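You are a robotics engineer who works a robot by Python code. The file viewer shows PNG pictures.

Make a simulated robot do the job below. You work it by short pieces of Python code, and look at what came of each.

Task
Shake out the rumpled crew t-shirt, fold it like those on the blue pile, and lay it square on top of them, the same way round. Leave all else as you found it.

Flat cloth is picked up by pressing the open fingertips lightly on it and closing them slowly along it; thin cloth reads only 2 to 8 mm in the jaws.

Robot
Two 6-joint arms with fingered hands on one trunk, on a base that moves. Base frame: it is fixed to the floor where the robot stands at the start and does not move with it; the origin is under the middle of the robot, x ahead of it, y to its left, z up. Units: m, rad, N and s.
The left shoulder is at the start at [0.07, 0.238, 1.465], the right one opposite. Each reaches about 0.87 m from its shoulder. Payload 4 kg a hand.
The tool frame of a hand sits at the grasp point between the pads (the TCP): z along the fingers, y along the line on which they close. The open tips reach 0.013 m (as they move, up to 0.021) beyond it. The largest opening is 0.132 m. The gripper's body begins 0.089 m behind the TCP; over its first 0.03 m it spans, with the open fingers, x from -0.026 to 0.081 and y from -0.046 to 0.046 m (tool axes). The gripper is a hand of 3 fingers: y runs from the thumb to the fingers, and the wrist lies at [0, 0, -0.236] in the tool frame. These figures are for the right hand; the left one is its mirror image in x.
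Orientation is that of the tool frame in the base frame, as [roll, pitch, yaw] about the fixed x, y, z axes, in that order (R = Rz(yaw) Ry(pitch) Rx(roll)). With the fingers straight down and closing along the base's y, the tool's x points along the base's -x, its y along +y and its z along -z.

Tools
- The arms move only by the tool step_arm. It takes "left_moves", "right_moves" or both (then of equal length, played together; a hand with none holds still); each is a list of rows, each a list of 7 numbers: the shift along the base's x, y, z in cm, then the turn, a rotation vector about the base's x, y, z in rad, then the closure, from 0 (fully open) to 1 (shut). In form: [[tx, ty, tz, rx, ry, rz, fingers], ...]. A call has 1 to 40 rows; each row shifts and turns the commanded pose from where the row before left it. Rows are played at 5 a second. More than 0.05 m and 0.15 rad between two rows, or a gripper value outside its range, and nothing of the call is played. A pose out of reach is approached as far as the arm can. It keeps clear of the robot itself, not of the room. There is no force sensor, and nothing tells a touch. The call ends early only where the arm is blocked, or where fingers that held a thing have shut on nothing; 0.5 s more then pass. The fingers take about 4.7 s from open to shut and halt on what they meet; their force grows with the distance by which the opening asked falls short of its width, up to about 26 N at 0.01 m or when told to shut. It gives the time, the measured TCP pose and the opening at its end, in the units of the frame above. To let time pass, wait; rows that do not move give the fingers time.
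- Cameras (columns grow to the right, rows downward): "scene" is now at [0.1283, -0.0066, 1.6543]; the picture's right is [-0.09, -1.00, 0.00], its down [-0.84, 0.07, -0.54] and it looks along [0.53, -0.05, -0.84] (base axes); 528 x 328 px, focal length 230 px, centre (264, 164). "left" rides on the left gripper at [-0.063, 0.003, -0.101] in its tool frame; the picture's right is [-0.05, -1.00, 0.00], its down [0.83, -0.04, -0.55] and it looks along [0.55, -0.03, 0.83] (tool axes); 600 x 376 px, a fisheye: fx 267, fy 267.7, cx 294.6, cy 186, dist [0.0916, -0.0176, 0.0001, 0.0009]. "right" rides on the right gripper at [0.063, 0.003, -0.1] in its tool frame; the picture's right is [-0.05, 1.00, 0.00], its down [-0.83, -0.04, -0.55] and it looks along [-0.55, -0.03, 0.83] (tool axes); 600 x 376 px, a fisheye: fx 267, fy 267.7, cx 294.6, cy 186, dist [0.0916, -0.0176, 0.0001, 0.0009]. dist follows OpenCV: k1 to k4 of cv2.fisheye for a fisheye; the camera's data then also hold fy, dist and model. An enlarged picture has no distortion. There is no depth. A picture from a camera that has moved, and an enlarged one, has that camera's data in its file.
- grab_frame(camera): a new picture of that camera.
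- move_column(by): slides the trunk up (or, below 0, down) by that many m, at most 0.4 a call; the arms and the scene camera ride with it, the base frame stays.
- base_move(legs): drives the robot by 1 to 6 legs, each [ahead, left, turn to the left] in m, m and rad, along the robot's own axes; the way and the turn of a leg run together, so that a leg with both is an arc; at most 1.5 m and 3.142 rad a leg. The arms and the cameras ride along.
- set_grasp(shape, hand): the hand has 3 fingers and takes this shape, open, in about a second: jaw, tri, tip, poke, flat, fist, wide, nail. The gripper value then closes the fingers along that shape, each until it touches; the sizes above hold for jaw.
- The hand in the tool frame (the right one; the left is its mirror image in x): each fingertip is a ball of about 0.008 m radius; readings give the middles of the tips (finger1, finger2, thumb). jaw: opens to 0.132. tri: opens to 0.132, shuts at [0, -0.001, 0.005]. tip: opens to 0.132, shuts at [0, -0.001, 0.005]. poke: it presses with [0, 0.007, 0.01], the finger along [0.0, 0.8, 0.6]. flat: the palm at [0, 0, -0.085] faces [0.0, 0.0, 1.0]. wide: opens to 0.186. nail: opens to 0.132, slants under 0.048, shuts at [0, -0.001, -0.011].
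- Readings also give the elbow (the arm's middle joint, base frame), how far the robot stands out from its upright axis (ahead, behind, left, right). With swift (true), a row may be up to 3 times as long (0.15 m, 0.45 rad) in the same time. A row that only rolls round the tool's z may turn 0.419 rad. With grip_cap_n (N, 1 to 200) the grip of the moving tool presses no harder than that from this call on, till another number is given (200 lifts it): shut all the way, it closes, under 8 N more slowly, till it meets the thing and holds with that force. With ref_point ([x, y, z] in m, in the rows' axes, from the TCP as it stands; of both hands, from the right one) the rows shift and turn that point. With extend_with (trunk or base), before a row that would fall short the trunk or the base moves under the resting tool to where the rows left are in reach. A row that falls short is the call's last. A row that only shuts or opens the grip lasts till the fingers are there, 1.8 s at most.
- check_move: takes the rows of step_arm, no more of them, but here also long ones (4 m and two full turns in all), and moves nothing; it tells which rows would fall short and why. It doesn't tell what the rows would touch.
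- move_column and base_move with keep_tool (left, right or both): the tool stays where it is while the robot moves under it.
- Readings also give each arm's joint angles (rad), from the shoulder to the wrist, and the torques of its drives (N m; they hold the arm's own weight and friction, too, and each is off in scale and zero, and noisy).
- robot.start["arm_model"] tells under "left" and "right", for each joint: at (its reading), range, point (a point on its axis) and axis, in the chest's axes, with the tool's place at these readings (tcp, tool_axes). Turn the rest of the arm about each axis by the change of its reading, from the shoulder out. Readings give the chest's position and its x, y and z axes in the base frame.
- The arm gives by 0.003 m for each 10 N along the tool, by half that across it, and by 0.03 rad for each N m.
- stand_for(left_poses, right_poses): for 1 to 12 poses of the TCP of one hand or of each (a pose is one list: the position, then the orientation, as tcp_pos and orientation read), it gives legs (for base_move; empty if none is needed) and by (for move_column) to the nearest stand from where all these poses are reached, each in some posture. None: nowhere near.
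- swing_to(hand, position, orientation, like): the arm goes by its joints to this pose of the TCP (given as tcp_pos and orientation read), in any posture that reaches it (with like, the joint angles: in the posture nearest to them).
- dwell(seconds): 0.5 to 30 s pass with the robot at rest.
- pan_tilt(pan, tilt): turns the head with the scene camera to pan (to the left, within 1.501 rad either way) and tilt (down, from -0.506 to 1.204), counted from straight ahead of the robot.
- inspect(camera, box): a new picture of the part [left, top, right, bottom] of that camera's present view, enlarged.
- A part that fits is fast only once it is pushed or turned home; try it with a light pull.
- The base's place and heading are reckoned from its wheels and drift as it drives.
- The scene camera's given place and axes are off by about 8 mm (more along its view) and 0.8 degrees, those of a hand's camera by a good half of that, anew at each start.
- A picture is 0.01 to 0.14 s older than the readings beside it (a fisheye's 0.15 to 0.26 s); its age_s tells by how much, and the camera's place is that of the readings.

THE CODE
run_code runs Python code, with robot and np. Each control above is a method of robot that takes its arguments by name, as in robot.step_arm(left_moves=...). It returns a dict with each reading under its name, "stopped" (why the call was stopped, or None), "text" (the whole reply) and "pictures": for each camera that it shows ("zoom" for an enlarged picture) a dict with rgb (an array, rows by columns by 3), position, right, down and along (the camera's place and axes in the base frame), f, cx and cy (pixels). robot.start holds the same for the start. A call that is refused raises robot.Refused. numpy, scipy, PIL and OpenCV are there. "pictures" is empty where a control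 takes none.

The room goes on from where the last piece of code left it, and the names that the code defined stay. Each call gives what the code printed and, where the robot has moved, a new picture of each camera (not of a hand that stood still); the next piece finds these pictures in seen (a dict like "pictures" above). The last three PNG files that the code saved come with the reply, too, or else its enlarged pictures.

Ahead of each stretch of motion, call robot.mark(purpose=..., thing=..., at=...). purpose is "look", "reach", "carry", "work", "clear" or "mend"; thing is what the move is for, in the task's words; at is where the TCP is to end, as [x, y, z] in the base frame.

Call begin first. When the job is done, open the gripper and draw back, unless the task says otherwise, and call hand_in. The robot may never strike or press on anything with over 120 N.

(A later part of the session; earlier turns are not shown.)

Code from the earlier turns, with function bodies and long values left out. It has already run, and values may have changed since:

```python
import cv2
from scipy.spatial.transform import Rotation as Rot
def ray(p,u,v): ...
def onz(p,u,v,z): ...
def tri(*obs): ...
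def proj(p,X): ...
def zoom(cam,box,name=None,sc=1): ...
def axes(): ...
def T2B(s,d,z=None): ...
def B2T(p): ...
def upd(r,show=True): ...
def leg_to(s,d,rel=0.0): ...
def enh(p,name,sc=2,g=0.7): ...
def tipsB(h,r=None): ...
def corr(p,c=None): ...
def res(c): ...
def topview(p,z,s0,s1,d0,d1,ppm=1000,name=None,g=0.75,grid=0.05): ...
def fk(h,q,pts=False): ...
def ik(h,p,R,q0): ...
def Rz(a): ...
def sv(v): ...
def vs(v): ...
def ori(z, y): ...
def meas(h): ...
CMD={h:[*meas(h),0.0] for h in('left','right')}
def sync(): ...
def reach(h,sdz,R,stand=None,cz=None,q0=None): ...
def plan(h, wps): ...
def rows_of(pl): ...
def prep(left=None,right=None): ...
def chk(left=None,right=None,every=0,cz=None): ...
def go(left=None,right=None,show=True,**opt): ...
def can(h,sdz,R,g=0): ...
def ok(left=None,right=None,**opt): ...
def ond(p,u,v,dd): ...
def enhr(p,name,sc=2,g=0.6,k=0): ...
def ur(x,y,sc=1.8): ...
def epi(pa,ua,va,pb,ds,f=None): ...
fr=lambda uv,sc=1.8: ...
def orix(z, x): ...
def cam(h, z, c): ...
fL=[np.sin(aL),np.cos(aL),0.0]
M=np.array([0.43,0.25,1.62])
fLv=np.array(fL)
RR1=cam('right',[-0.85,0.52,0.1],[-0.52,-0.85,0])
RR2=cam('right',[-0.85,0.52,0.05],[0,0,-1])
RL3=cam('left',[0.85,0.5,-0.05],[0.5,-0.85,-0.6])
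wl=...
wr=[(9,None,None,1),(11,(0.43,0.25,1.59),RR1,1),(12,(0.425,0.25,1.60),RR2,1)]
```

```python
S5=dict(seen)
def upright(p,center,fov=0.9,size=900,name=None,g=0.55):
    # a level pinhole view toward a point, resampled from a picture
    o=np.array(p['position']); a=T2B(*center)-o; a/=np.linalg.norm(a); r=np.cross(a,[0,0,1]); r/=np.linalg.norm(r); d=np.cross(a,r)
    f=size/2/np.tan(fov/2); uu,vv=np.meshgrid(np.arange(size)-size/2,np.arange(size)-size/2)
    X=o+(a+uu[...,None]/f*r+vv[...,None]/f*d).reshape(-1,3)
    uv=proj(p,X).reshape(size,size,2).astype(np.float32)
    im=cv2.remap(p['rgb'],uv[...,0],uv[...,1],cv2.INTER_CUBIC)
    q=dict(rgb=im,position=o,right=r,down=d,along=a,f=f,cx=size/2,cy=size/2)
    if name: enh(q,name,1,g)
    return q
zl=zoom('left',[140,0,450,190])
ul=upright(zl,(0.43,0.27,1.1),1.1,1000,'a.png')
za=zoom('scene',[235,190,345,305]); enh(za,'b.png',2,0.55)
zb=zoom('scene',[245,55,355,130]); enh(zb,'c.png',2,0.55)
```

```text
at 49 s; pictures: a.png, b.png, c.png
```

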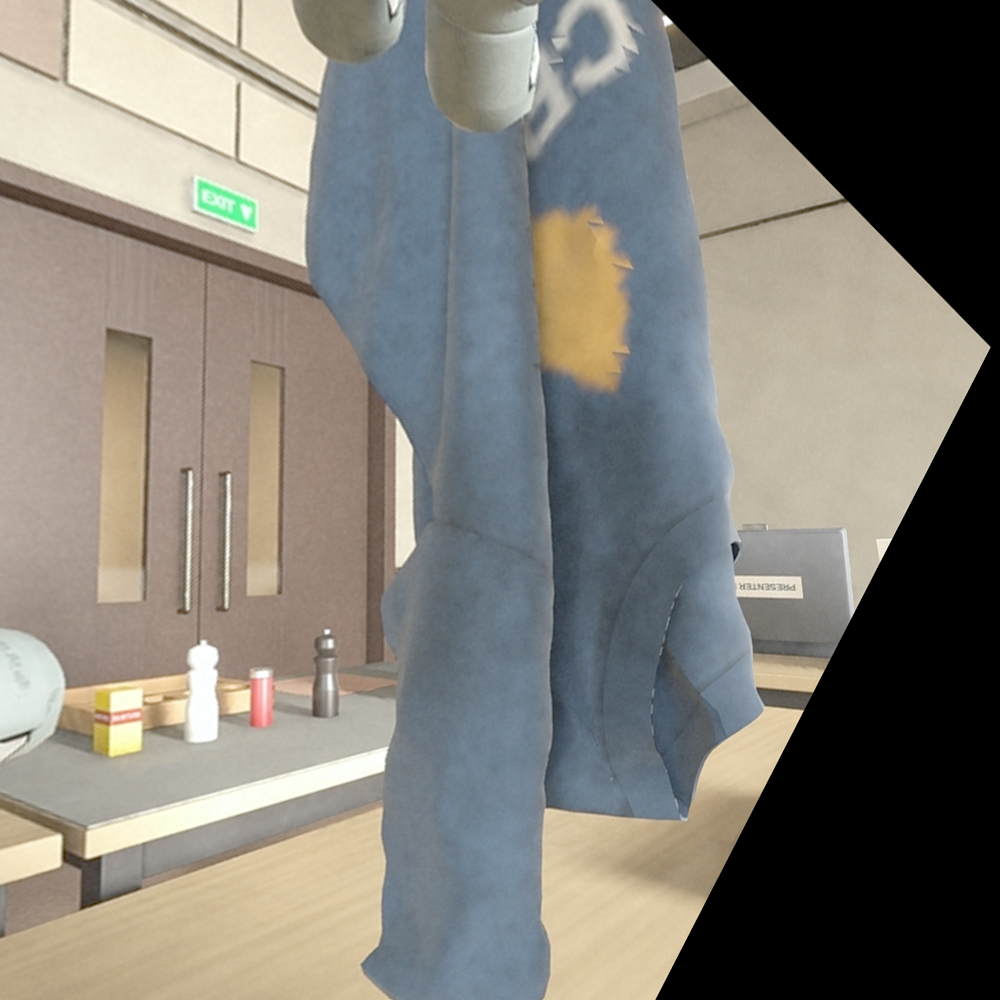

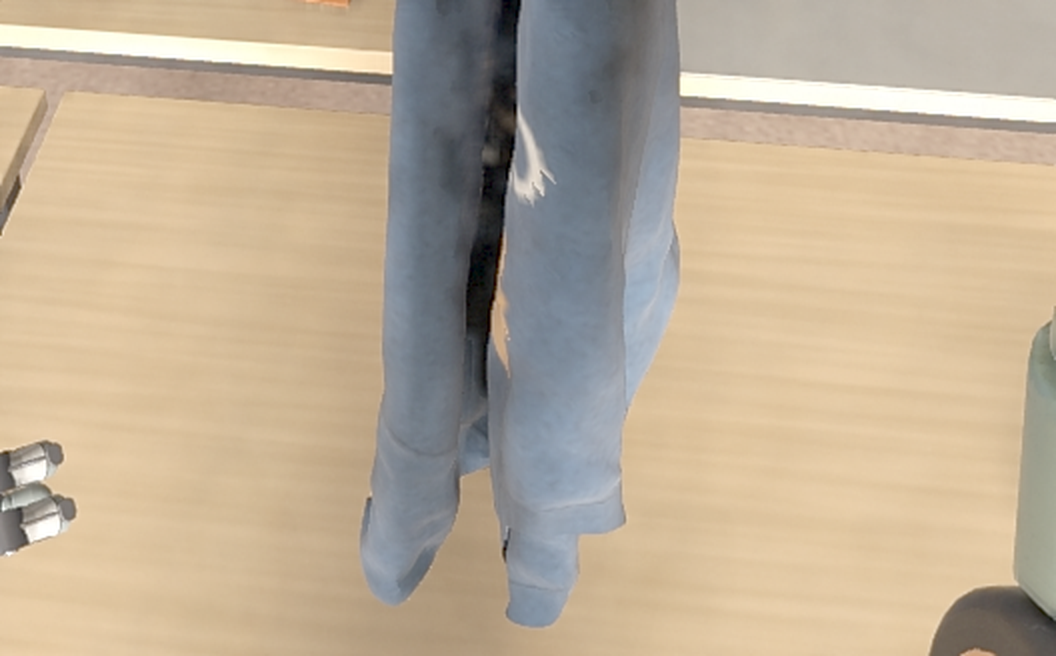

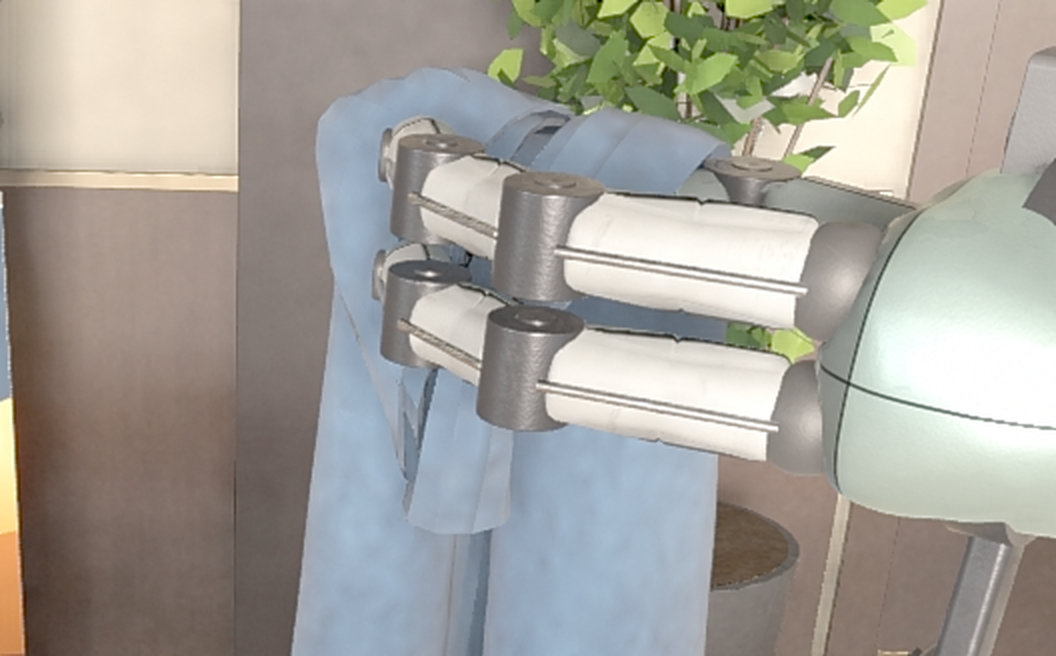

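```python
X,e=tri((corr(za),395/2,603/2),(ul,470,1010)); print(B2T(X),e)
def dirv(az,pitch): # az from +s, ccw; degrees
    a,p=np.radians([az,pitch]); return np.array([np.cos(a)*np.cos(p),np.sin(a)*np.cos(p),np.sin(p)])
for P in [(0.48,0.33,1.52),(0.50,0.35,1.52),(0.50,0.32,1.50)]:
  for az,pi in [(150,-55),(150,-65),(135,-60),(130,-70)]:
    R=cam('right',dirv(az,pi),dirv(az,pi-90))
    q,e=reach('right',P,R); print(P,az,pi,q.round(2),round(e,4))
```

```text
[0.3867 0.239  0.9199] [0.0107, 0.0107]
(0.48, 0.33, 1.52) 150 -55 [ 1.53 -0.13  0.    0.95  0.54 -2.01 -2.14] 0.0125
(0.48, 0.33, 1.52) 150 -65 [ 1.74 -0.18  0.    0.56  0.4  -2.01 -2.22] 0.0103
(0.48, 0.33, 1.52) 135 -60 [ 1.58 -0.2   0.    0.89  0.33 -2.01 -1.95] 0.0203
(0.48, 0.33, 1.52) 130 -70 [ 1.78 -0.23  0.    0.53  0.22 -2.01 -1.91] 0.0118
(0.5, 0.35, 1.52) 150 -55 [ 1.56 -0.1   0.    0.89  0.54 -2.   -2.18] 0.0
(0.5, 0.35, 1.52) 150 -65 [ 1.74 -0.14  0.    0.56  0.4  -1.99 -2.26] 0.0
(0.5, 0.35, 1.52) 135 -60 [ 1.58 -0.16  0.    0.88  0.34 -2.01 -1.99] 0.0064
(0.5, 0.35, 1.52) 130 -70 [ 1.74 -0.2   0.    0.59  0.22 -2.01 -1.95] 0.0001
(0.5, 0.32, 1.5) 150 -55 [ 1.42 -0.09  0.    1.09  0.6  -2.01 -2.14] 0.0265
(0.5, 0.32, 1.5) 150 -65 [ 1.75 -0.15  0.    0.5   0.41 -2.01 -2.27] 0.0266
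(0.5, 0.32, 1.5) 135 -60 [ 1.49 -0.16  0.    1.01  0.36 -2.01 -1.97] 0.0365
(0.5, 0.32, 1.5) 130 -70 [ 1.79 -0.21  0.    0.46  0.23 -2.01 -1.95] 0.0283
at 49 s; pictures: none, as the robot has not moved
```

```python
def camap(h,az,pi,up=True): return cam(h,dirv(az,pi),dirv(az,pi+(90 if up else -90)))
wr=[(6,(0.455,0.30,1.58),camap('right',150,-25,False),1),(8,(0.50,0.365,1.53),camap('right',150,-63,False),1)]
chk(right=wr,every=4)
robot.mark(purpose='work',thing='crew t-shirt',at=list(T2B(0.50,0.365,1.53)))
if ok(right=wr): go(right=wr)
```

```text
right 14 max step 1.26 0.083
   0 [0.425 0.25  1.6  ] [ 0.91 -0.18  0.    1.94  0.89 -1.43 -1.86] 0.0
   4 [0.4446 0.2835 1.5881] [ 1.15 -0.09  0.    1.68  0.9  -1.69 -1.85] 0.0
   8 [0.4657 0.3164 1.5703] [ 1.37 -0.08  0.    1.33  0.79 -1.9  -1.96] 0.0
   12 [0.4882 0.3489 1.5451] [ 1.62 -0.11  0.    0.83  0.56 -1.98 -2.16] 0.0
   14 [0.5   0.365 1.53 ] [ 1.93 -0.12  0.    0.19  0.43 -1.79 -2.34] 0.0006
  worst 0.0006 max dq 0.44
every row is in reach
right fingertips at the last pose, as now bent (base frame): [[0.981, -0.282, 1.522], [0.984, -0.261, 1.532], [0.999, -0.276, 1.53]]
t 53.3 stopped None
left sdz [0.2191 0.1695 1.1006] gap 0.0921 q [-0.117, 0.517, 0.0, 1.543, 2.115, -1.045, -2.26]
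right sdz [0.4993 0.3647 1.5306] gap 0.0092 q [1.859, -0.124, 0.0, 0.339, 0.424, -1.866, -2.306]
robot sd [ 0.4344 -0.3314] rel head -0.006 chest z 1.4647
right err [-0.0007 -0.0003  0.0006] 0.002
at 53 s; pictures: scene, right
```

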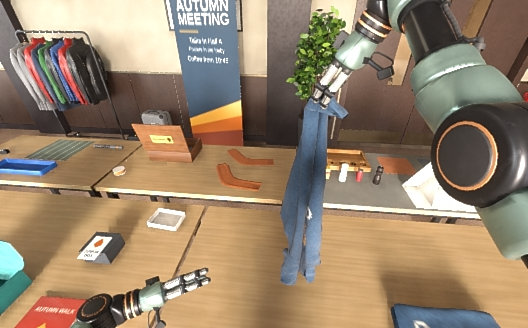

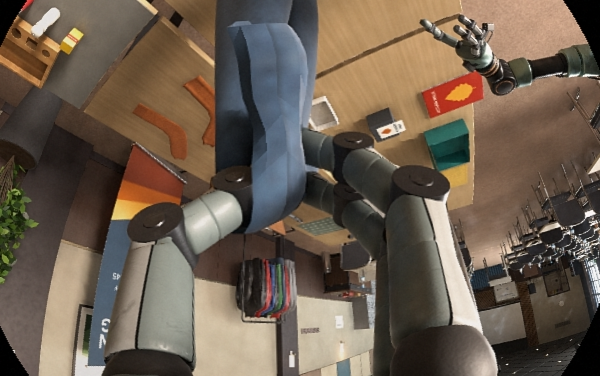

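```python
zl=zoom('left',[120,0,430,200])
ul=upright(zl,(0.48,0.37,1.08),1.0,1000,'a.png')
za=zoom('scene',[250,175,360,290]); enh(za,'b.png',2,0.55)
zb=zoom('scene',[280,65,380,135]); enh(zb,'c.png',2,0.55)
```

```text
at 54 s; pictures: a.png, b.png, c.png
```

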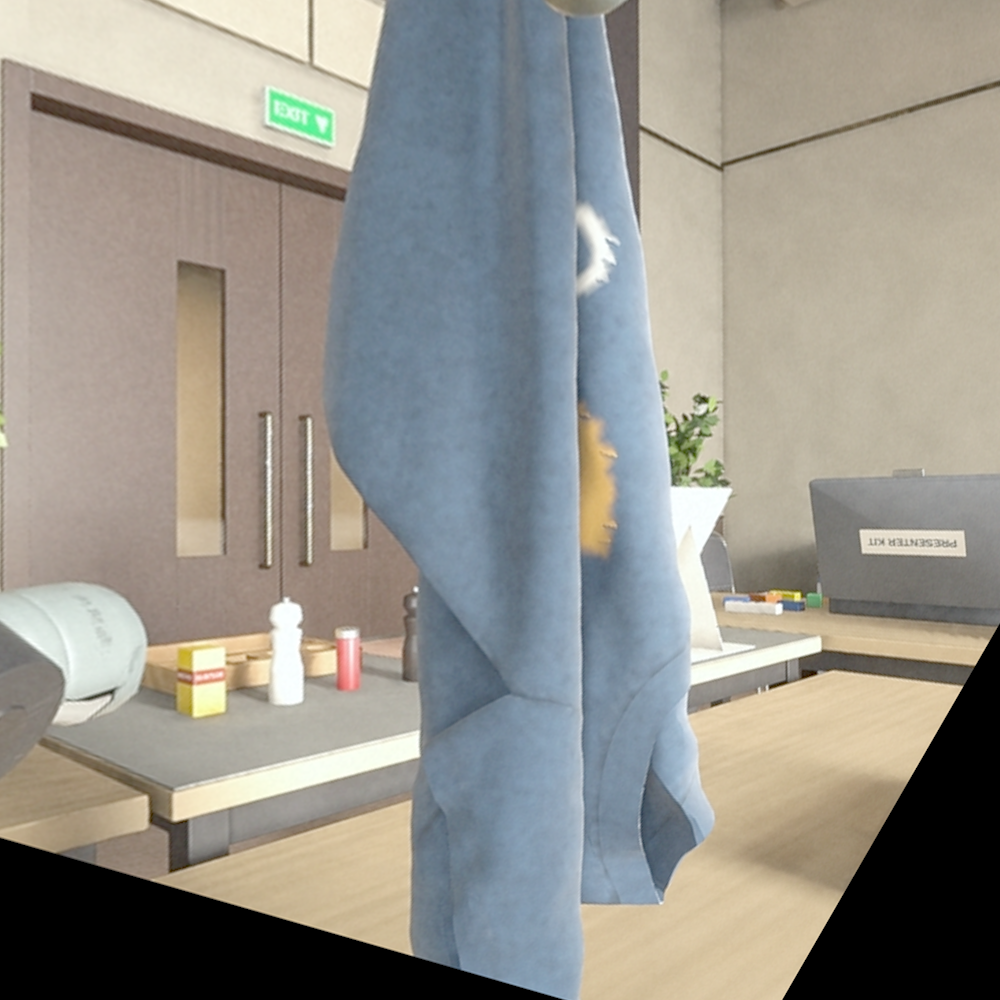

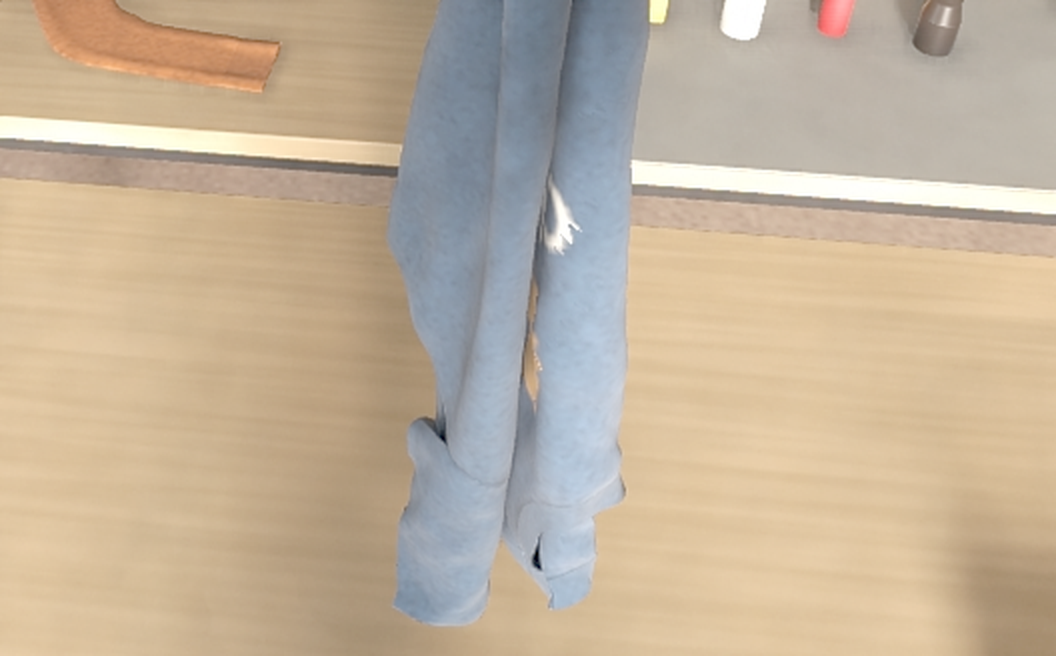

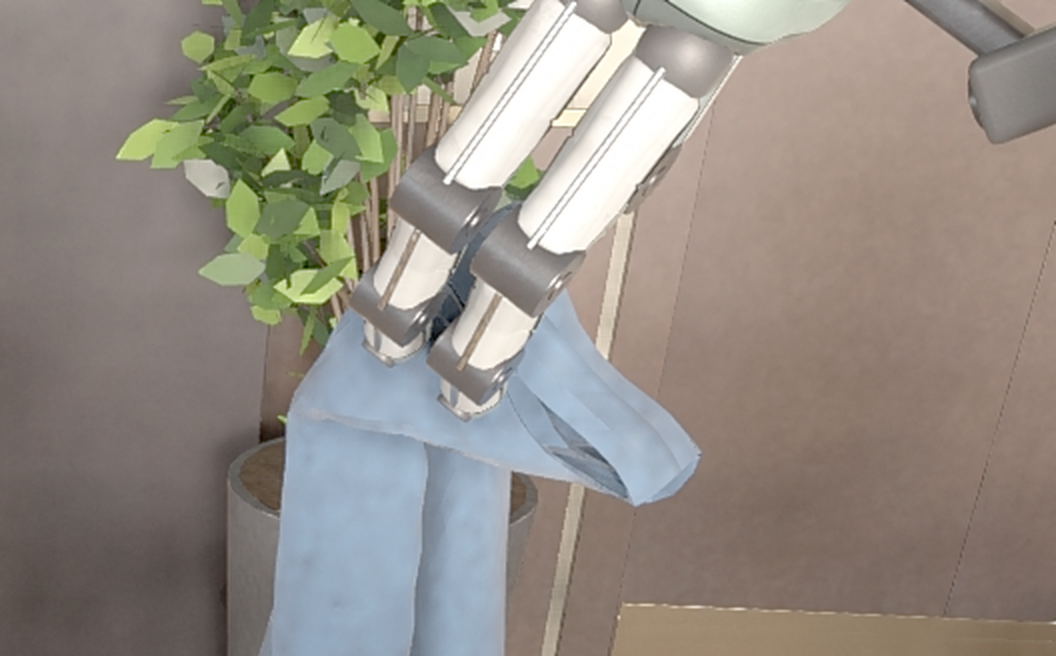

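```python
def roll(R,a): return R@Rz(a)
R0=CMD['right'][1]
wr=[(9,None,roll(R0,1.25),1),(9,None,roll(R0,2.5),1),(3,None,None,1)]
chk(right=wr,every=6)
if ok(right=wr): go(right=wr)
zl=zoom('left',[120,0,430,200])
ul=upright(zl,(0.48,0.37,1.08),1.0,1000,'a.png')
za=zoom('scene',[250,175,360,290]); enh(za,'b.png',2,0.55)
```

```text
right 21 max step 0.0 0.139
   0 [0.5   0.365 1.53 ] [ 1.93 -0.12  0.    0.19  0.43 -1.79 -2.34] 0.0002
   6 [0.5   0.365 1.53 ] [ 1.93 -0.12  0.    0.19  0.43 -1.79 -1.51] 0.0002
   12 [0.5   0.365 1.53 ] [ 1.93 -0.12  0.    0.19  0.43 -1.79 -0.67] 0.0002
   18 [0.5   0.365 1.53 ] [ 1.93 -0.12  0.    0.19  0.43 -1.79  0.16] 0.0002
   21 [0.5   0.365 1.53 ] [ 1.93 -0.12  0.    0.19  0.43 -1.79  0.16] 0.0002
  worst 0.0002 max dq 0.14
every row is in reach
right fingertips at the last pose, as now bent (base frame): [[0.996, -0.26, 1.534], [1.008, -0.279, 1.526], [0.986, -0.277, 1.528]]
t 58.7 stopped None
left sdz [0.219  0.1698 1.1006] gap 0.0921 q [-0.117, 0.517, 0.0, 1.541, 2.115, -1.045, -2.26]
right sdz [0.4992 0.3654 1.5309] gap 0.0078 q [1.894, -0.124, 0.0, 0.265, 0.424, -1.834, 0.178]
robot sd [ 0.4344 -0.3314] rel head -0.006 chest z 1.465
right err [-0.0008  0.0004  0.0009] 0.005
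at 60 s; pictures: scene, right, a.png, b.png
```

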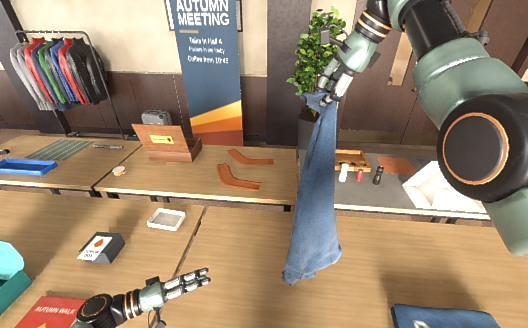

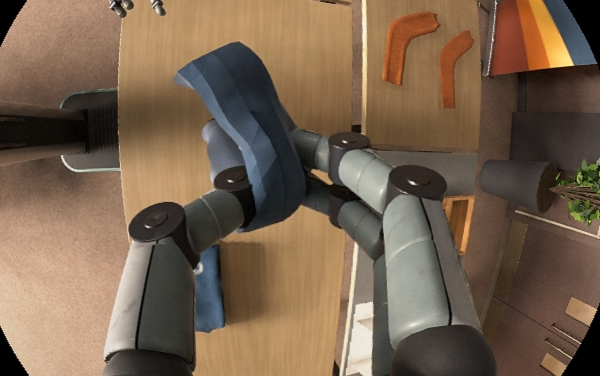

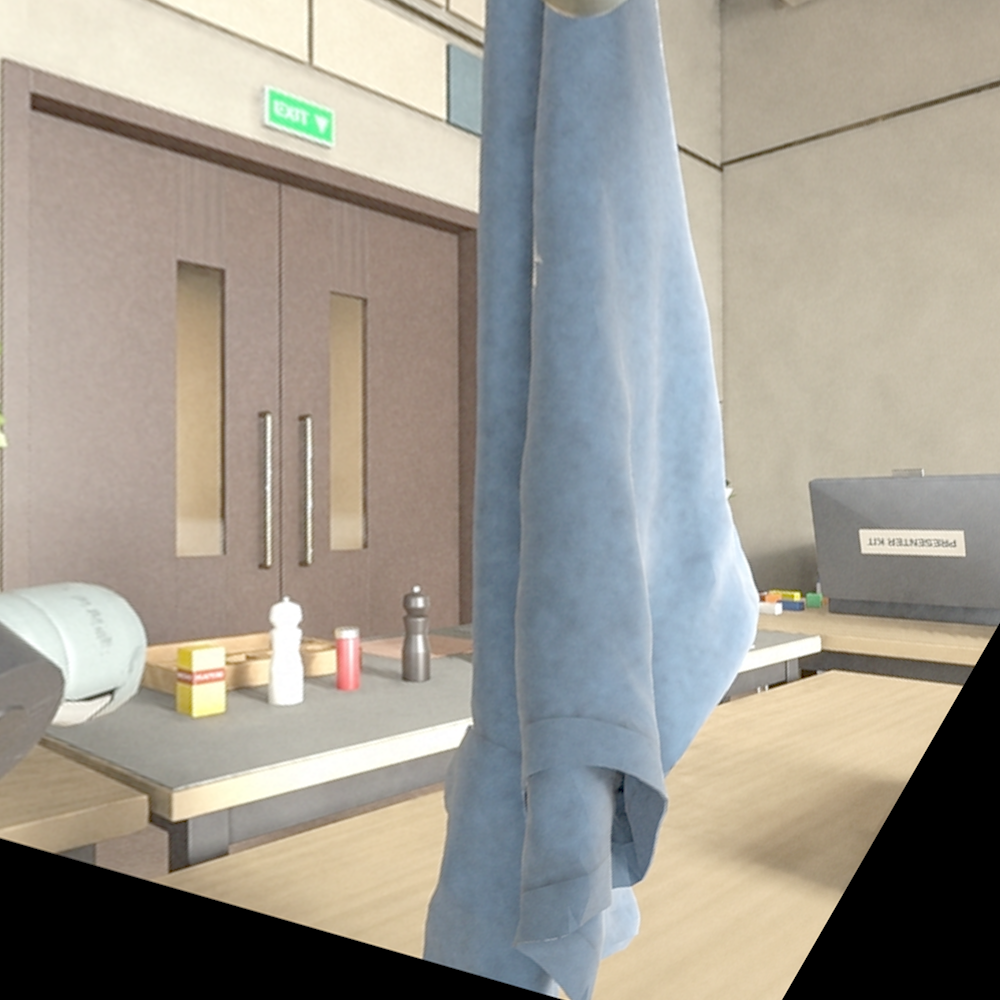

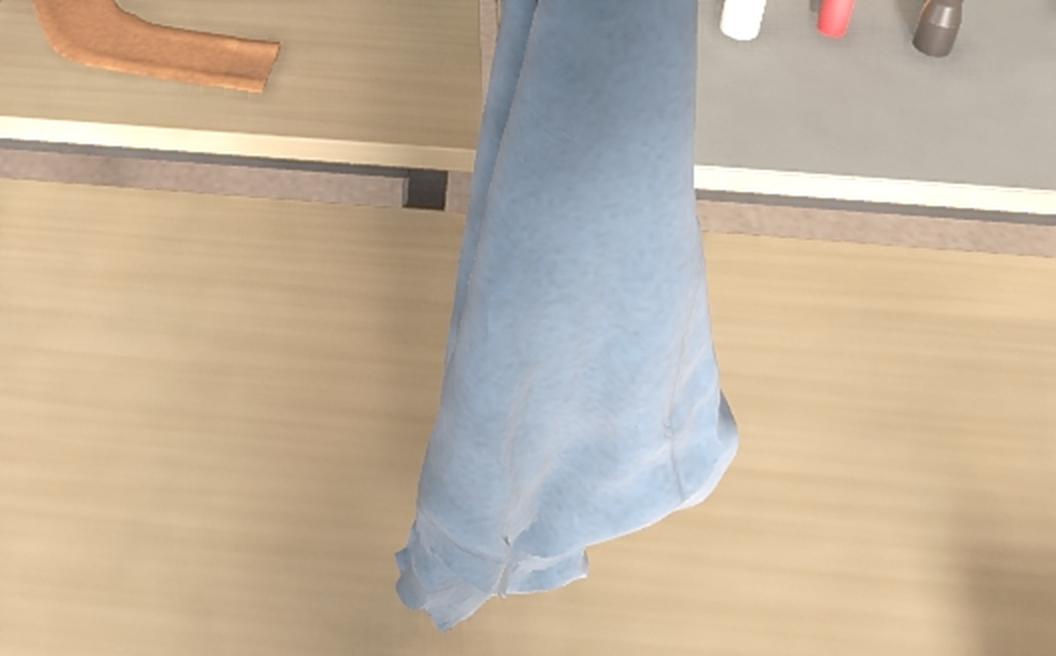

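```python
R0=CMD['right'][1]
wr=[(14,None,roll(R0,1.9),1),(3,None,None,1)]
if ok(right=wr): go(right=wr)
zl=zoom('left',[120,0,430,200])
ul=upright(zl,(0.48,0.37,1.08),1.0,1000,'a.png')
za=zoom('scene',[250,175,360,290]); enh(za,'b.png',2,0.55)
```

```text
t 63.3 stopped None
left sdz [0.2191 0.1694 1.1008] gap 0.0921 q [-0.117, 0.517, 0.0, 1.541, 2.115, -1.045, -2.26]
right sdz [0.4993 0.3644 1.5314] gap 0.0078 q [1.866, -0.124, 0.0, 0.323, 0.424, -1.861, 2.093]
robot sd [ 0.4344 -0.3314] rel head -0.006 chest z 1.4649
right err [-0.0007 -0.0006  0.0014] 0.003
at 65 s; pictures: scene, right, a.png, b.png
```

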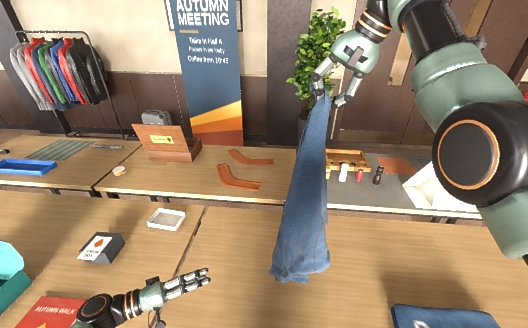

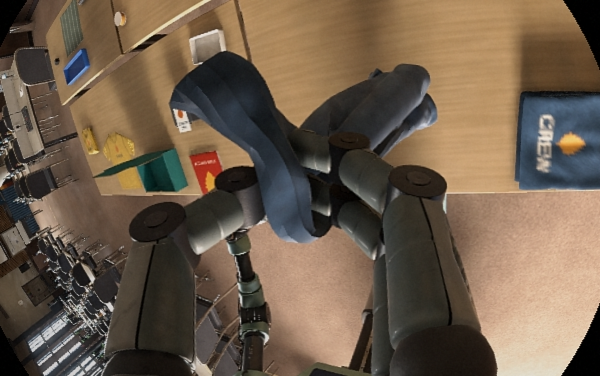

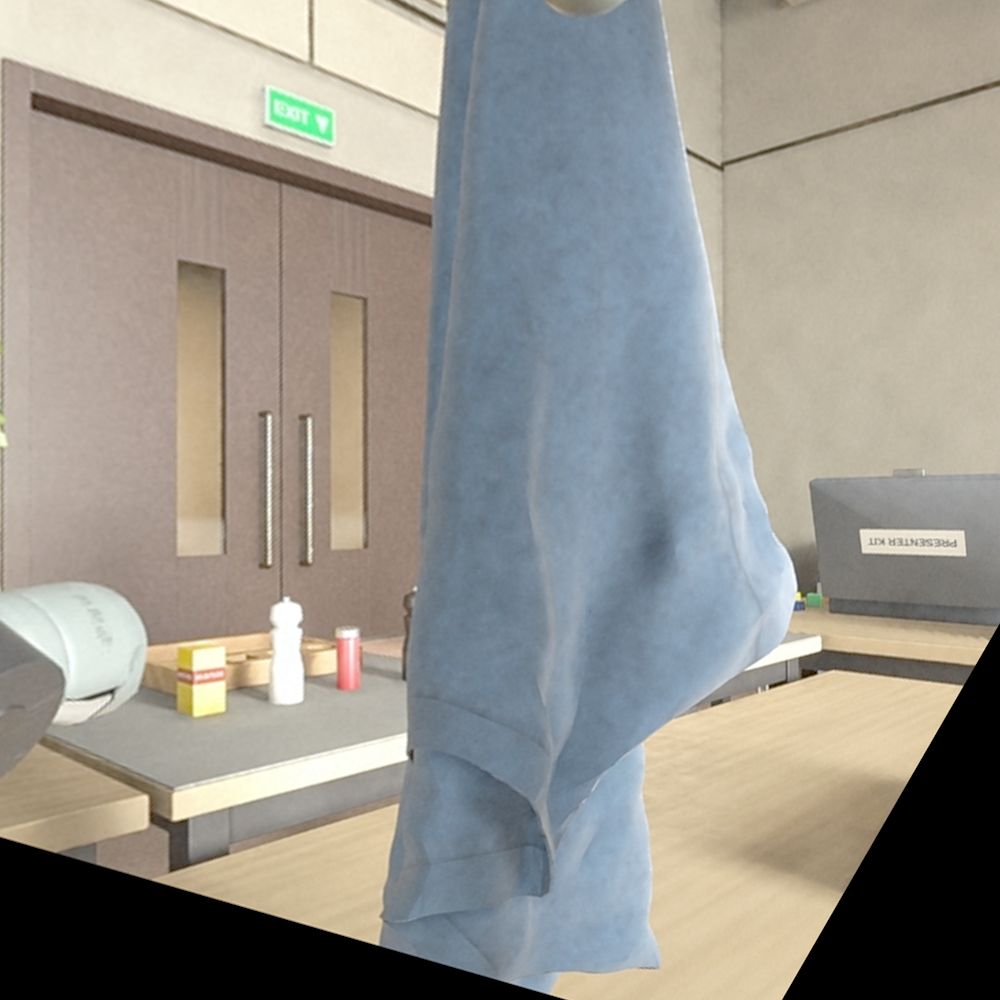

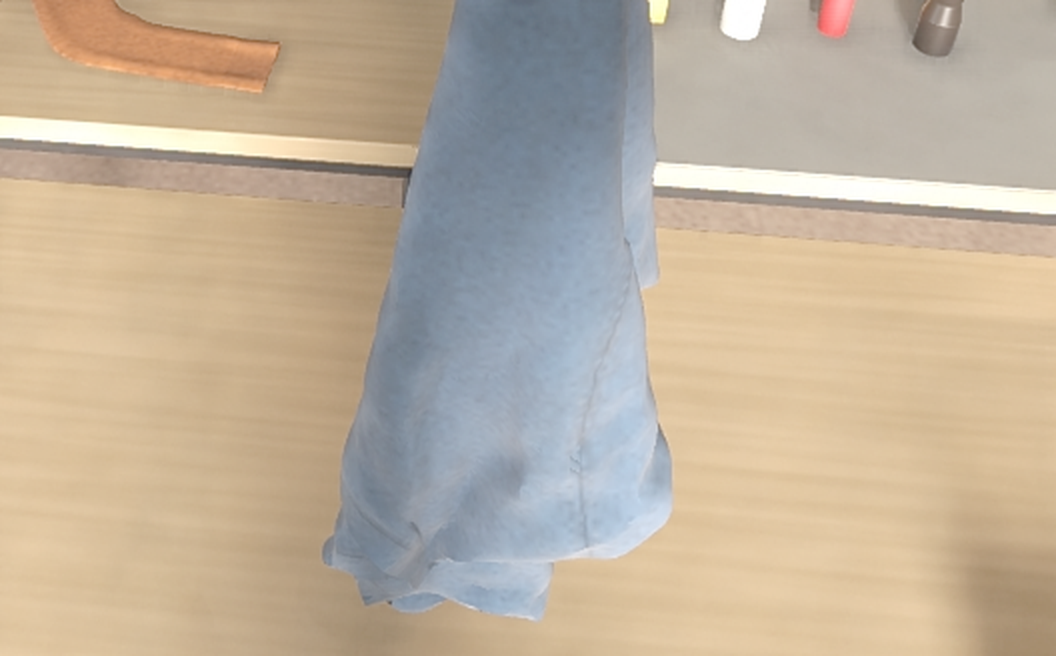

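```python
for n,a,b in [('shoulder',(590,556),(742,671)),('neck',(420,585),(555,835)),('neckseam',(435,562),(575,800)),('armpit',(627,243),(722,350)),('sleeve',(668,515),(790,630)),('sl2',(620,553),(775,648))]:
    X,e=tri((corr(za),a[0]/2,a[1]/2),(ul,*b)); print(n,B2T(X),e,np.linalg.norm(X-meas('right')[0]).round(3),proj(seen['right'],X))
zr=zoom('right',[290,40,460,170]); enh(zr,'a.png',1.7,0.55)
zb=zoom('scene',[285,215,365,290]); enh(zb,'b.png',2,0.8)
```

```text
shoulder [0.5453 0.277  1.0005] [0.0009, 0.0009] 0.54 [[424.609  124.8479]]
neck [0.4479 0.297  0.9403] [0.0109, 0.0109] 0.597 [[384.8813 115.68  ]]
neckseam [0.458  0.2998 0.9536] [0.0065, 0.0065] 0.583 [[388.011  115.0386]]
armpit [0.5599 0.3211 1.1704] [0.0263, 0.0263] 0.369 [[431.2756 118.0366]]
sleeve [0.5902 0.2841 1.0193] [0.0084, 0.0084] 0.526 [[445.1275 121.854 ]]
sl2 [0.5608 0.2708 1.0113] [0.0015, 0.0015] 0.532 [[431.8473 128.0583]]
at 66 s; pictures: a.png, b.png
```

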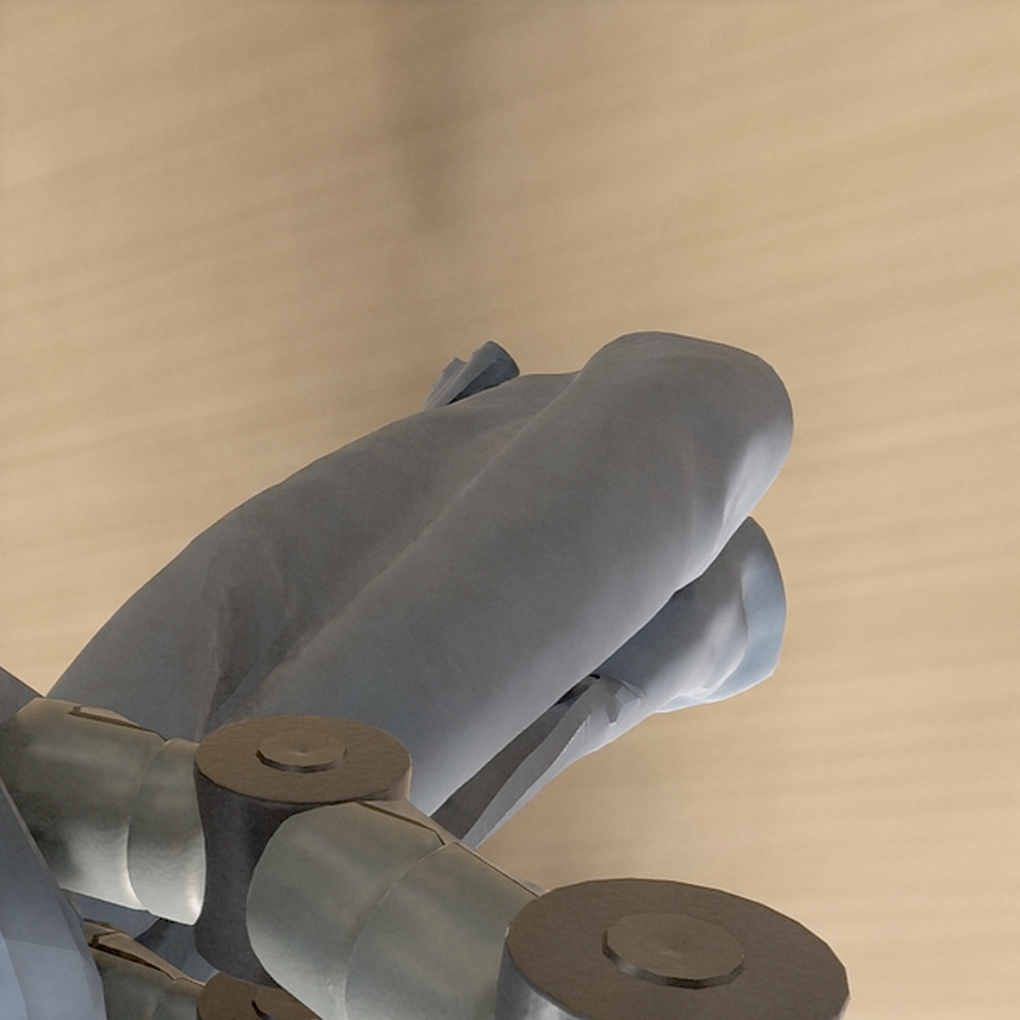

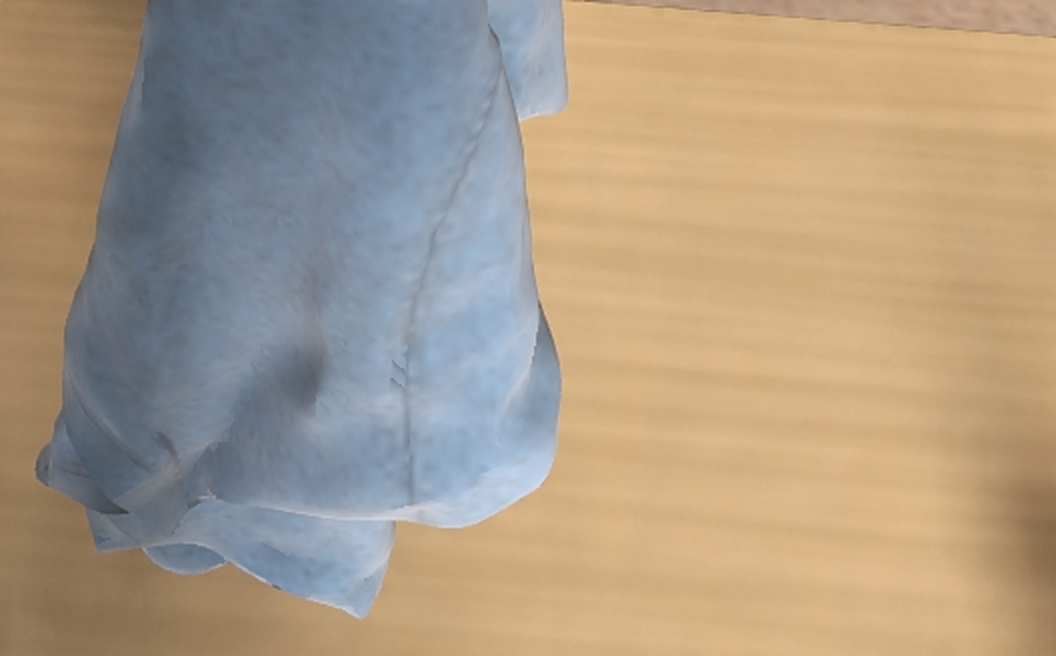

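```python
R0=CMD['right'][1]
for P in [(0.45,0.39,1.55),(0.47,0.39,1.55),(0.49,0.385,1.55)]:
  for ya,ro in [(-0.9,0.0),(-0.9,0.15),(-0.5,0.45),(-0.3,0.6)]:
    R=Rz(ya)@roll(R0,ro); q,e=reach('right',P,R); print(P,ya,ro,q.round(2),round(e,4))
```

```text
(0.45, 0.39, 1.55) -0.9 0.0 [ 1.97 -0.32  0.    0.18  0.05 -1.64  3.  ] 0.0086
(0.45, 0.39, 1.55) -0.9 0.15 [ 2.05 -0.29  0.    0.03  0.12 -1.56  3.  ] 0.0308
(0.45, 0.39, 1.55) -0.5 0.45 [ 2.04 -0.25  0.    0.03  0.26 -1.56  3.  ] 0.0129
(0.45, 0.39, 1.55) -0.3 0.6 [ 1.97 -0.22  0.    0.16  0.32 -1.64  3.  ] 0.0137
(0.47, 0.39, 1.55) -0.9 0.0 [ 1.97 -0.29  0.    0.19  0.05 -1.66  2.99] 0.0044
(0.47, 0.39, 1.55) -0.9 0.15 [ 2.05 -0.26  0.    0.03  0.11 -1.58  3.  ] 0.0247
(0.47, 0.39, 1.55) -0.5 0.45 [ 2.02 -0.22  0.    0.07  0.25 -1.6   3.  ] 0.0075
(0.47, 0.39, 1.55) -0.3 0.6 [ 1.95 -0.19  0.    0.19  0.32 -1.67  2.99] 0.0109
(0.49, 0.385, 1.55) -0.9 0.0 [ 2.05 -0.26  0.    0.03  0.07 -1.61  2.96] 0.0006
(0.49, 0.385, 1.55) -0.9 0.15 [ 2.05 -0.24  0.    0.03  0.1  -1.61  3.  ] 0.0191
(0.49, 0.385, 1.55) -0.5 0.45 [ 1.99 -0.19  0.    0.14  0.24 -1.67  3.  ] 0.0006
(0.49, 0.385, 1.55) -0.3 0.6 [ 1.96 -0.17  0.    0.19  0.32 -1.7   2.96] 0.0058
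at 66 s; pictures: none, as the robot has not moved
```

```python
def pitchup(R,a):
    z=R[:,2]; ax=np.cross(z,[0,0,1]); ax/=np.linalg.norm(ax); return Rot.from_rotvec(ax*a).as_matrix()@R
for P in [(0.45,0.37,1.57),(0.45,0.35,1.58),(0.44,0.35,1.56)]:
  for ya,ro,pu in [(-0.6,0.3,0.0),(-0.6,0.3,0.12),(-0.6,0.3,0.2),(-0.4,0.5,0.15)]:
    R=pitchup(Rz(ya)@roll(R0,ro),pu); q,e=reach('right',P,R); print(P,ya,ro,pu,q.round(2),round(e,4))
for P in [(0.47,0.27,1.05),(0.45,0.25,1.05)]:
  for az,pi in [(40,0),(40,15),(30,10)]:
    for up in (True,False):
      q,e=reach('left',P,camap('left',az,pi,up),q0=[0,0.2,0,1.2,2,-1,0.5 if up else -2.7]); print(P,az,pi,up,q.round(2),round(e,4))
```

```text
(0.45, 0.37, 1.57) -0.6 0.3 0.0 [ 2.07 -0.27  0.    0.06  0.22 -1.63  3.  ] 0.0044
(0.45, 0.37, 1.57) -0.6 0.3 0.12 [ 2.09 -0.27  0.    0.03  0.23 -1.57  3.  ] 0.0141
(0.45, 0.37, 1.57) -0.6 0.3 0.2 [ 2.08 -0.26  0.    0.03  0.24 -1.53  3.  ] 0.0262
(0.45, 0.37, 1.57) -0.4 0.5 0.15 [ 2.07 -0.22  0.    0.03  0.35 -1.57  2.99] 0.0145
(0.45, 0.35, 1.58) -0.6 0.3 0.0 [ 2.12 -0.27  0.    0.03  0.23 -1.67  3.  ] 0.0052
(0.45, 0.35, 1.58) -0.6 0.3 0.12 [ 2.12 -0.27  0.    0.03  0.24 -1.62  3.  ] 0.0217
(0.45, 0.35, 1.58) -0.6 0.3 0.2 [ 2.12 -0.27  0.    0.03  0.25 -1.59  3.  ] 0.0337
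(0.45, 0.35, 1.58) -0.4 0.5 0.15 [ 2.1  -0.23  0.    0.03  0.36 -1.62  3.  ] 0.0221
(0.44, 0.35, 1.56) -0.6 0.3 0.0 [ 2.09 -0.29  0.    0.03  0.23 -1.66  3.  ] 0.0103
(0.44, 0.35, 1.56) -0.6 0.3 0.12 [ 2.09 -0.29  0.    0.03  0.24 -1.61  3.  ] 0.0268
(0.44, 0.35, 1.56) -0.6 0.3 0.2 [ 2.09 -0.28  0.    0.03  0.25 -1.58  3.  ] 0.0387
(0.44, 0.35, 1.56) -0.4 0.5 0.15 [ 2.07 -0.25  0.    0.03  0.35 -1.61  3.  ] 0.0271
(0.47, 0.27, 1.05) 40 0 True [ 0.17 -0.2   0.    1.13  1.62 -0.81 -0.37] 0.0
(0.47, 0.27, 1.05) 40 0 False [ 0.11 -0.24  0.    1.37  1.18 -0.81 -3.  ] 0.0413
(0.47, 0.27, 1.05) 40 15 True [ 0.33 -0.17  0.    0.68  2.14 -1.05 -0.87] 0.0
(0.47, 0.27, 1.05) 40 15 False [ 0.09 -0.23  0.    1.38  1.31 -0.8  -3.  ] 0.084
(0.47, 0.27, 1.05) 30 10 True [ 0.4  -0.13  0.    0.68  1.94 -1.12 -0.67] 0.0
(0.47, 0.27, 1.05) 30 10 False [ 0.18 -0.17  0.    1.3   1.34 -0.95 -3.  ] 0.0721
(0.45, 0.25, 1.05) 40 0 True [ 0.09 -0.17  0.    1.24  1.62 -0.84 -0.32] 0.0
(0.45, 0.25, 1.05) 40 0 False [ 0.05 -0.2   0.    1.45  1.22 -0.84 -3.  ] 0.0393
(0.45, 0.25, 1.05) 40 15 True [ 0.23 -0.15  0.    0.85  2.11 -1.05 -0.8 ] 0.0
(0.45, 0.25, 1.05) 40 15 False [ 0.03 -0.19  0.    1.46  1.35 -0.83 -3.  ] 0.0818
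(0.45, 0.25, 1.05) 30 10 True [ 0.29 -0.1   0.    0.85  1.91 -1.12 -0.59] 0.0
(0.45, 0.25, 1.05) 30 10 False [ 0.12 -0.13  0.    1.37  1.38 -0.98 -3.  ] 0.0694
at 66 s; pictures: none, as the robot has not moved
```

```python
qs=[1.6,-0.2,0,0.9,0.3,-1.9,2.8]
for P in [(0.45,0.37,1.57),(0.45,0.35,1.58),(0.44,0.35,1.56)]:
  for ya,ro,pu in [(-0.6,0.3,0.0),(-0.6,0.3,0.12),(-0.6,0.3,0.2),(-0.4,0.5,0.15)]:
    R=pitchup(Rz(ya)@roll(R0,ro),pu); q,e=reach('right',P,R,q0=qs); print(P,ya,ro,pu,q.round(2),round(e,4))
```

```text
(0.45, 0.37, 1.57) -0.6 0.3 0.0 [ 2.07 -0.27  0.    0.06  0.22 -1.63  3.  ] 0.0044
(0.45, 0.37, 1.57) -0.6 0.3 0.12 [ 1.73 -0.28  0.    0.73  0.14 -1.86  3.  ] 0.0097
(0.45, 0.37, 1.57) -0.6 0.3 0.2 [ 1.62 -0.29  0.    0.93  0.11 -1.87  3.  ] 0.0093
(0.45, 0.37, 1.57) -0.4 0.5 0.15 [ 1.78 -0.23  0.    0.61  0.3  -1.81  3.  ] 0.0147
(0.45, 0.35, 1.58) -0.6 0.3 0.0 [ 2.12 -0.27  0.    0.03  0.23 -1.67  3.  ] 0.0052
(0.45, 0.35, 1.58) -0.6 0.3 0.12 [ 1.69 -0.3   0.    0.86  0.12 -1.95  3.  ] 0.0126
(0.45, 0.35, 1.58) -0.6 0.3 0.2 [ 1.6  -0.31  0.    1.03  0.09 -1.95  3.  ] 0.0117
(0.45, 0.35, 1.58) -0.4 0.5 0.15 [ 1.72 -0.24  0.    0.77  0.28 -1.91  3.  ] 0.0206
(0.44, 0.35, 1.56) -0.6 0.3 0.0 [ 1.81 -0.3   0.    0.57  0.14 -1.9   3.  ] 0.0138
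(0.44, 0.35, 1.56) -0.6 0.3 0.12 [ 1.61 -0.33  0.    0.94  0.08 -1.96  3.  ] 0.013
(0.44, 0.35, 1.56) -0.6 0.3 0.2 [ 1.53 -0.34  0.    1.09  0.05 -1.95  3.  ] 0.0111
(0.44, 0.35, 1.56) -0.4 0.5 0.15 [ 1.63 -0.27  0.    0.89  0.24 -1.93  3.  ] 0.0219
at 66 s; pictures: none, as the robot has not moved
```

```python
Rr=pitchup(Rz(-0.6)@roll(R0,0.2),0.12)
wr=[(16,(0.445,0.36,1.57),Rr,1)]
wl=[(8,(0.27,0.15,1.06),cam('left',dirv(33,0),[0.5,-0.85,0.6]),0.4),(8,(0.33,0.15,1.02),camap('left',35,5,True),0.5)]
chk(wl,wr)
robot.mark(purpose='reach',thing='sleeve of the crew t-shirt',at=list(T2B(0.33,0.15,1.02)))
if ok(wl,wr): go(wl,wr)
```

```text
left 16 max step 0.95 0.137
   16 [0.33 0.15 1.02] [-0.11  0.13  0.    1.3   2.04 -1.08 -0.5 ] 0.0
  worst 0.0 max dq 0.12
right 16 max step 0.43 0.049
   16 [0.445 0.36  1.57 ] [ 2.09 -0.28  0.    0.03  0.23 -1.59  2.92] 0.0186
  worst 0.0186 max dq 0.15
every row is in reach
left fingertips at the last pose, as now bent (base frame): [[0.766, -0.15, 1.033], [0.767, -0.151, 1.009], [0.704, -0.24, 1.021]]
right fingertips at the last pose, as now bent (base frame): [[0.975, -0.237, 1.564], [0.956, -0.223, 1.562], [0.972, -0.221, 1.573]]
t 70.0 stopped None
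left sdz [0.3293 0.1498 1.0209] gap 0.0659 q [-0.126, 0.133, 0.0, 1.312, 2.044, -1.079, -0.489]
right sdz [0.4442 0.359  1.5707] gap 0.0078 q [1.684, -0.307, 0.0, 0.841, 0.119, -1.923, 2.965]
robot sd [ 0.4344 -0.3314] rel head -0.006 chest z 1.4649
left err [-0.0007 -0.0002  0.0009] 0.005
right err [-0.0008 -0.001   0.0007] 0.004
at 70 s; pictures: scene, right, left
```

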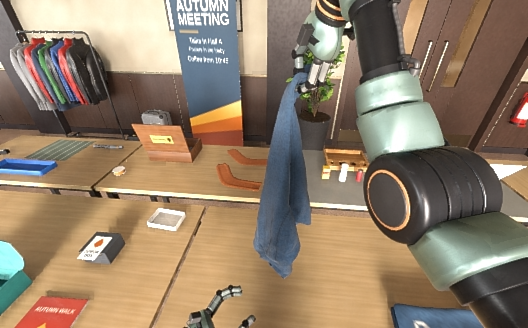

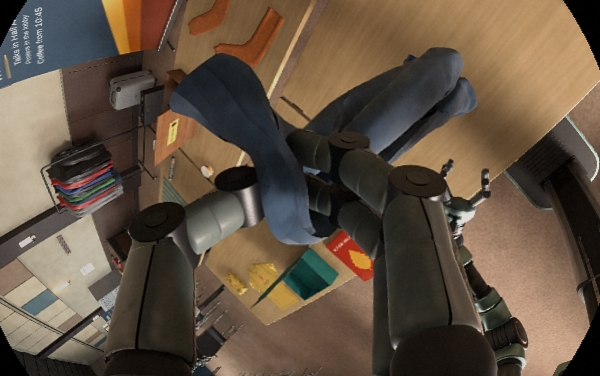

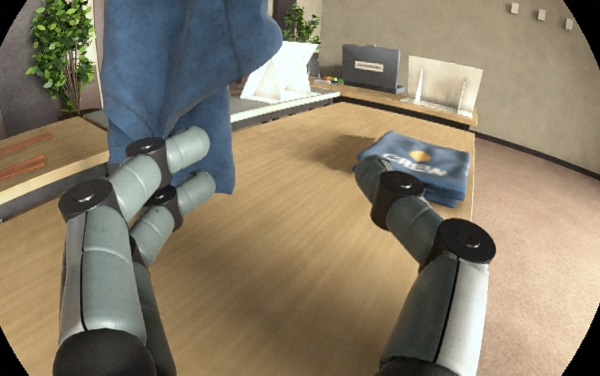

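```python
S6=dict(seen)
za=zoom('scene',[240,205,330,285]); enh(za,'a.png',2,0.7)
zl=zoom('left',[170,0,310,120]); enh(zl,'b.png',1.6,0.65)
zr=zoom('right',[385,35,495,145]); enh(zr,'c.png',1.6,0.55)
```

```text
at 70 s; pictures: a.png, b.png, c.png
```

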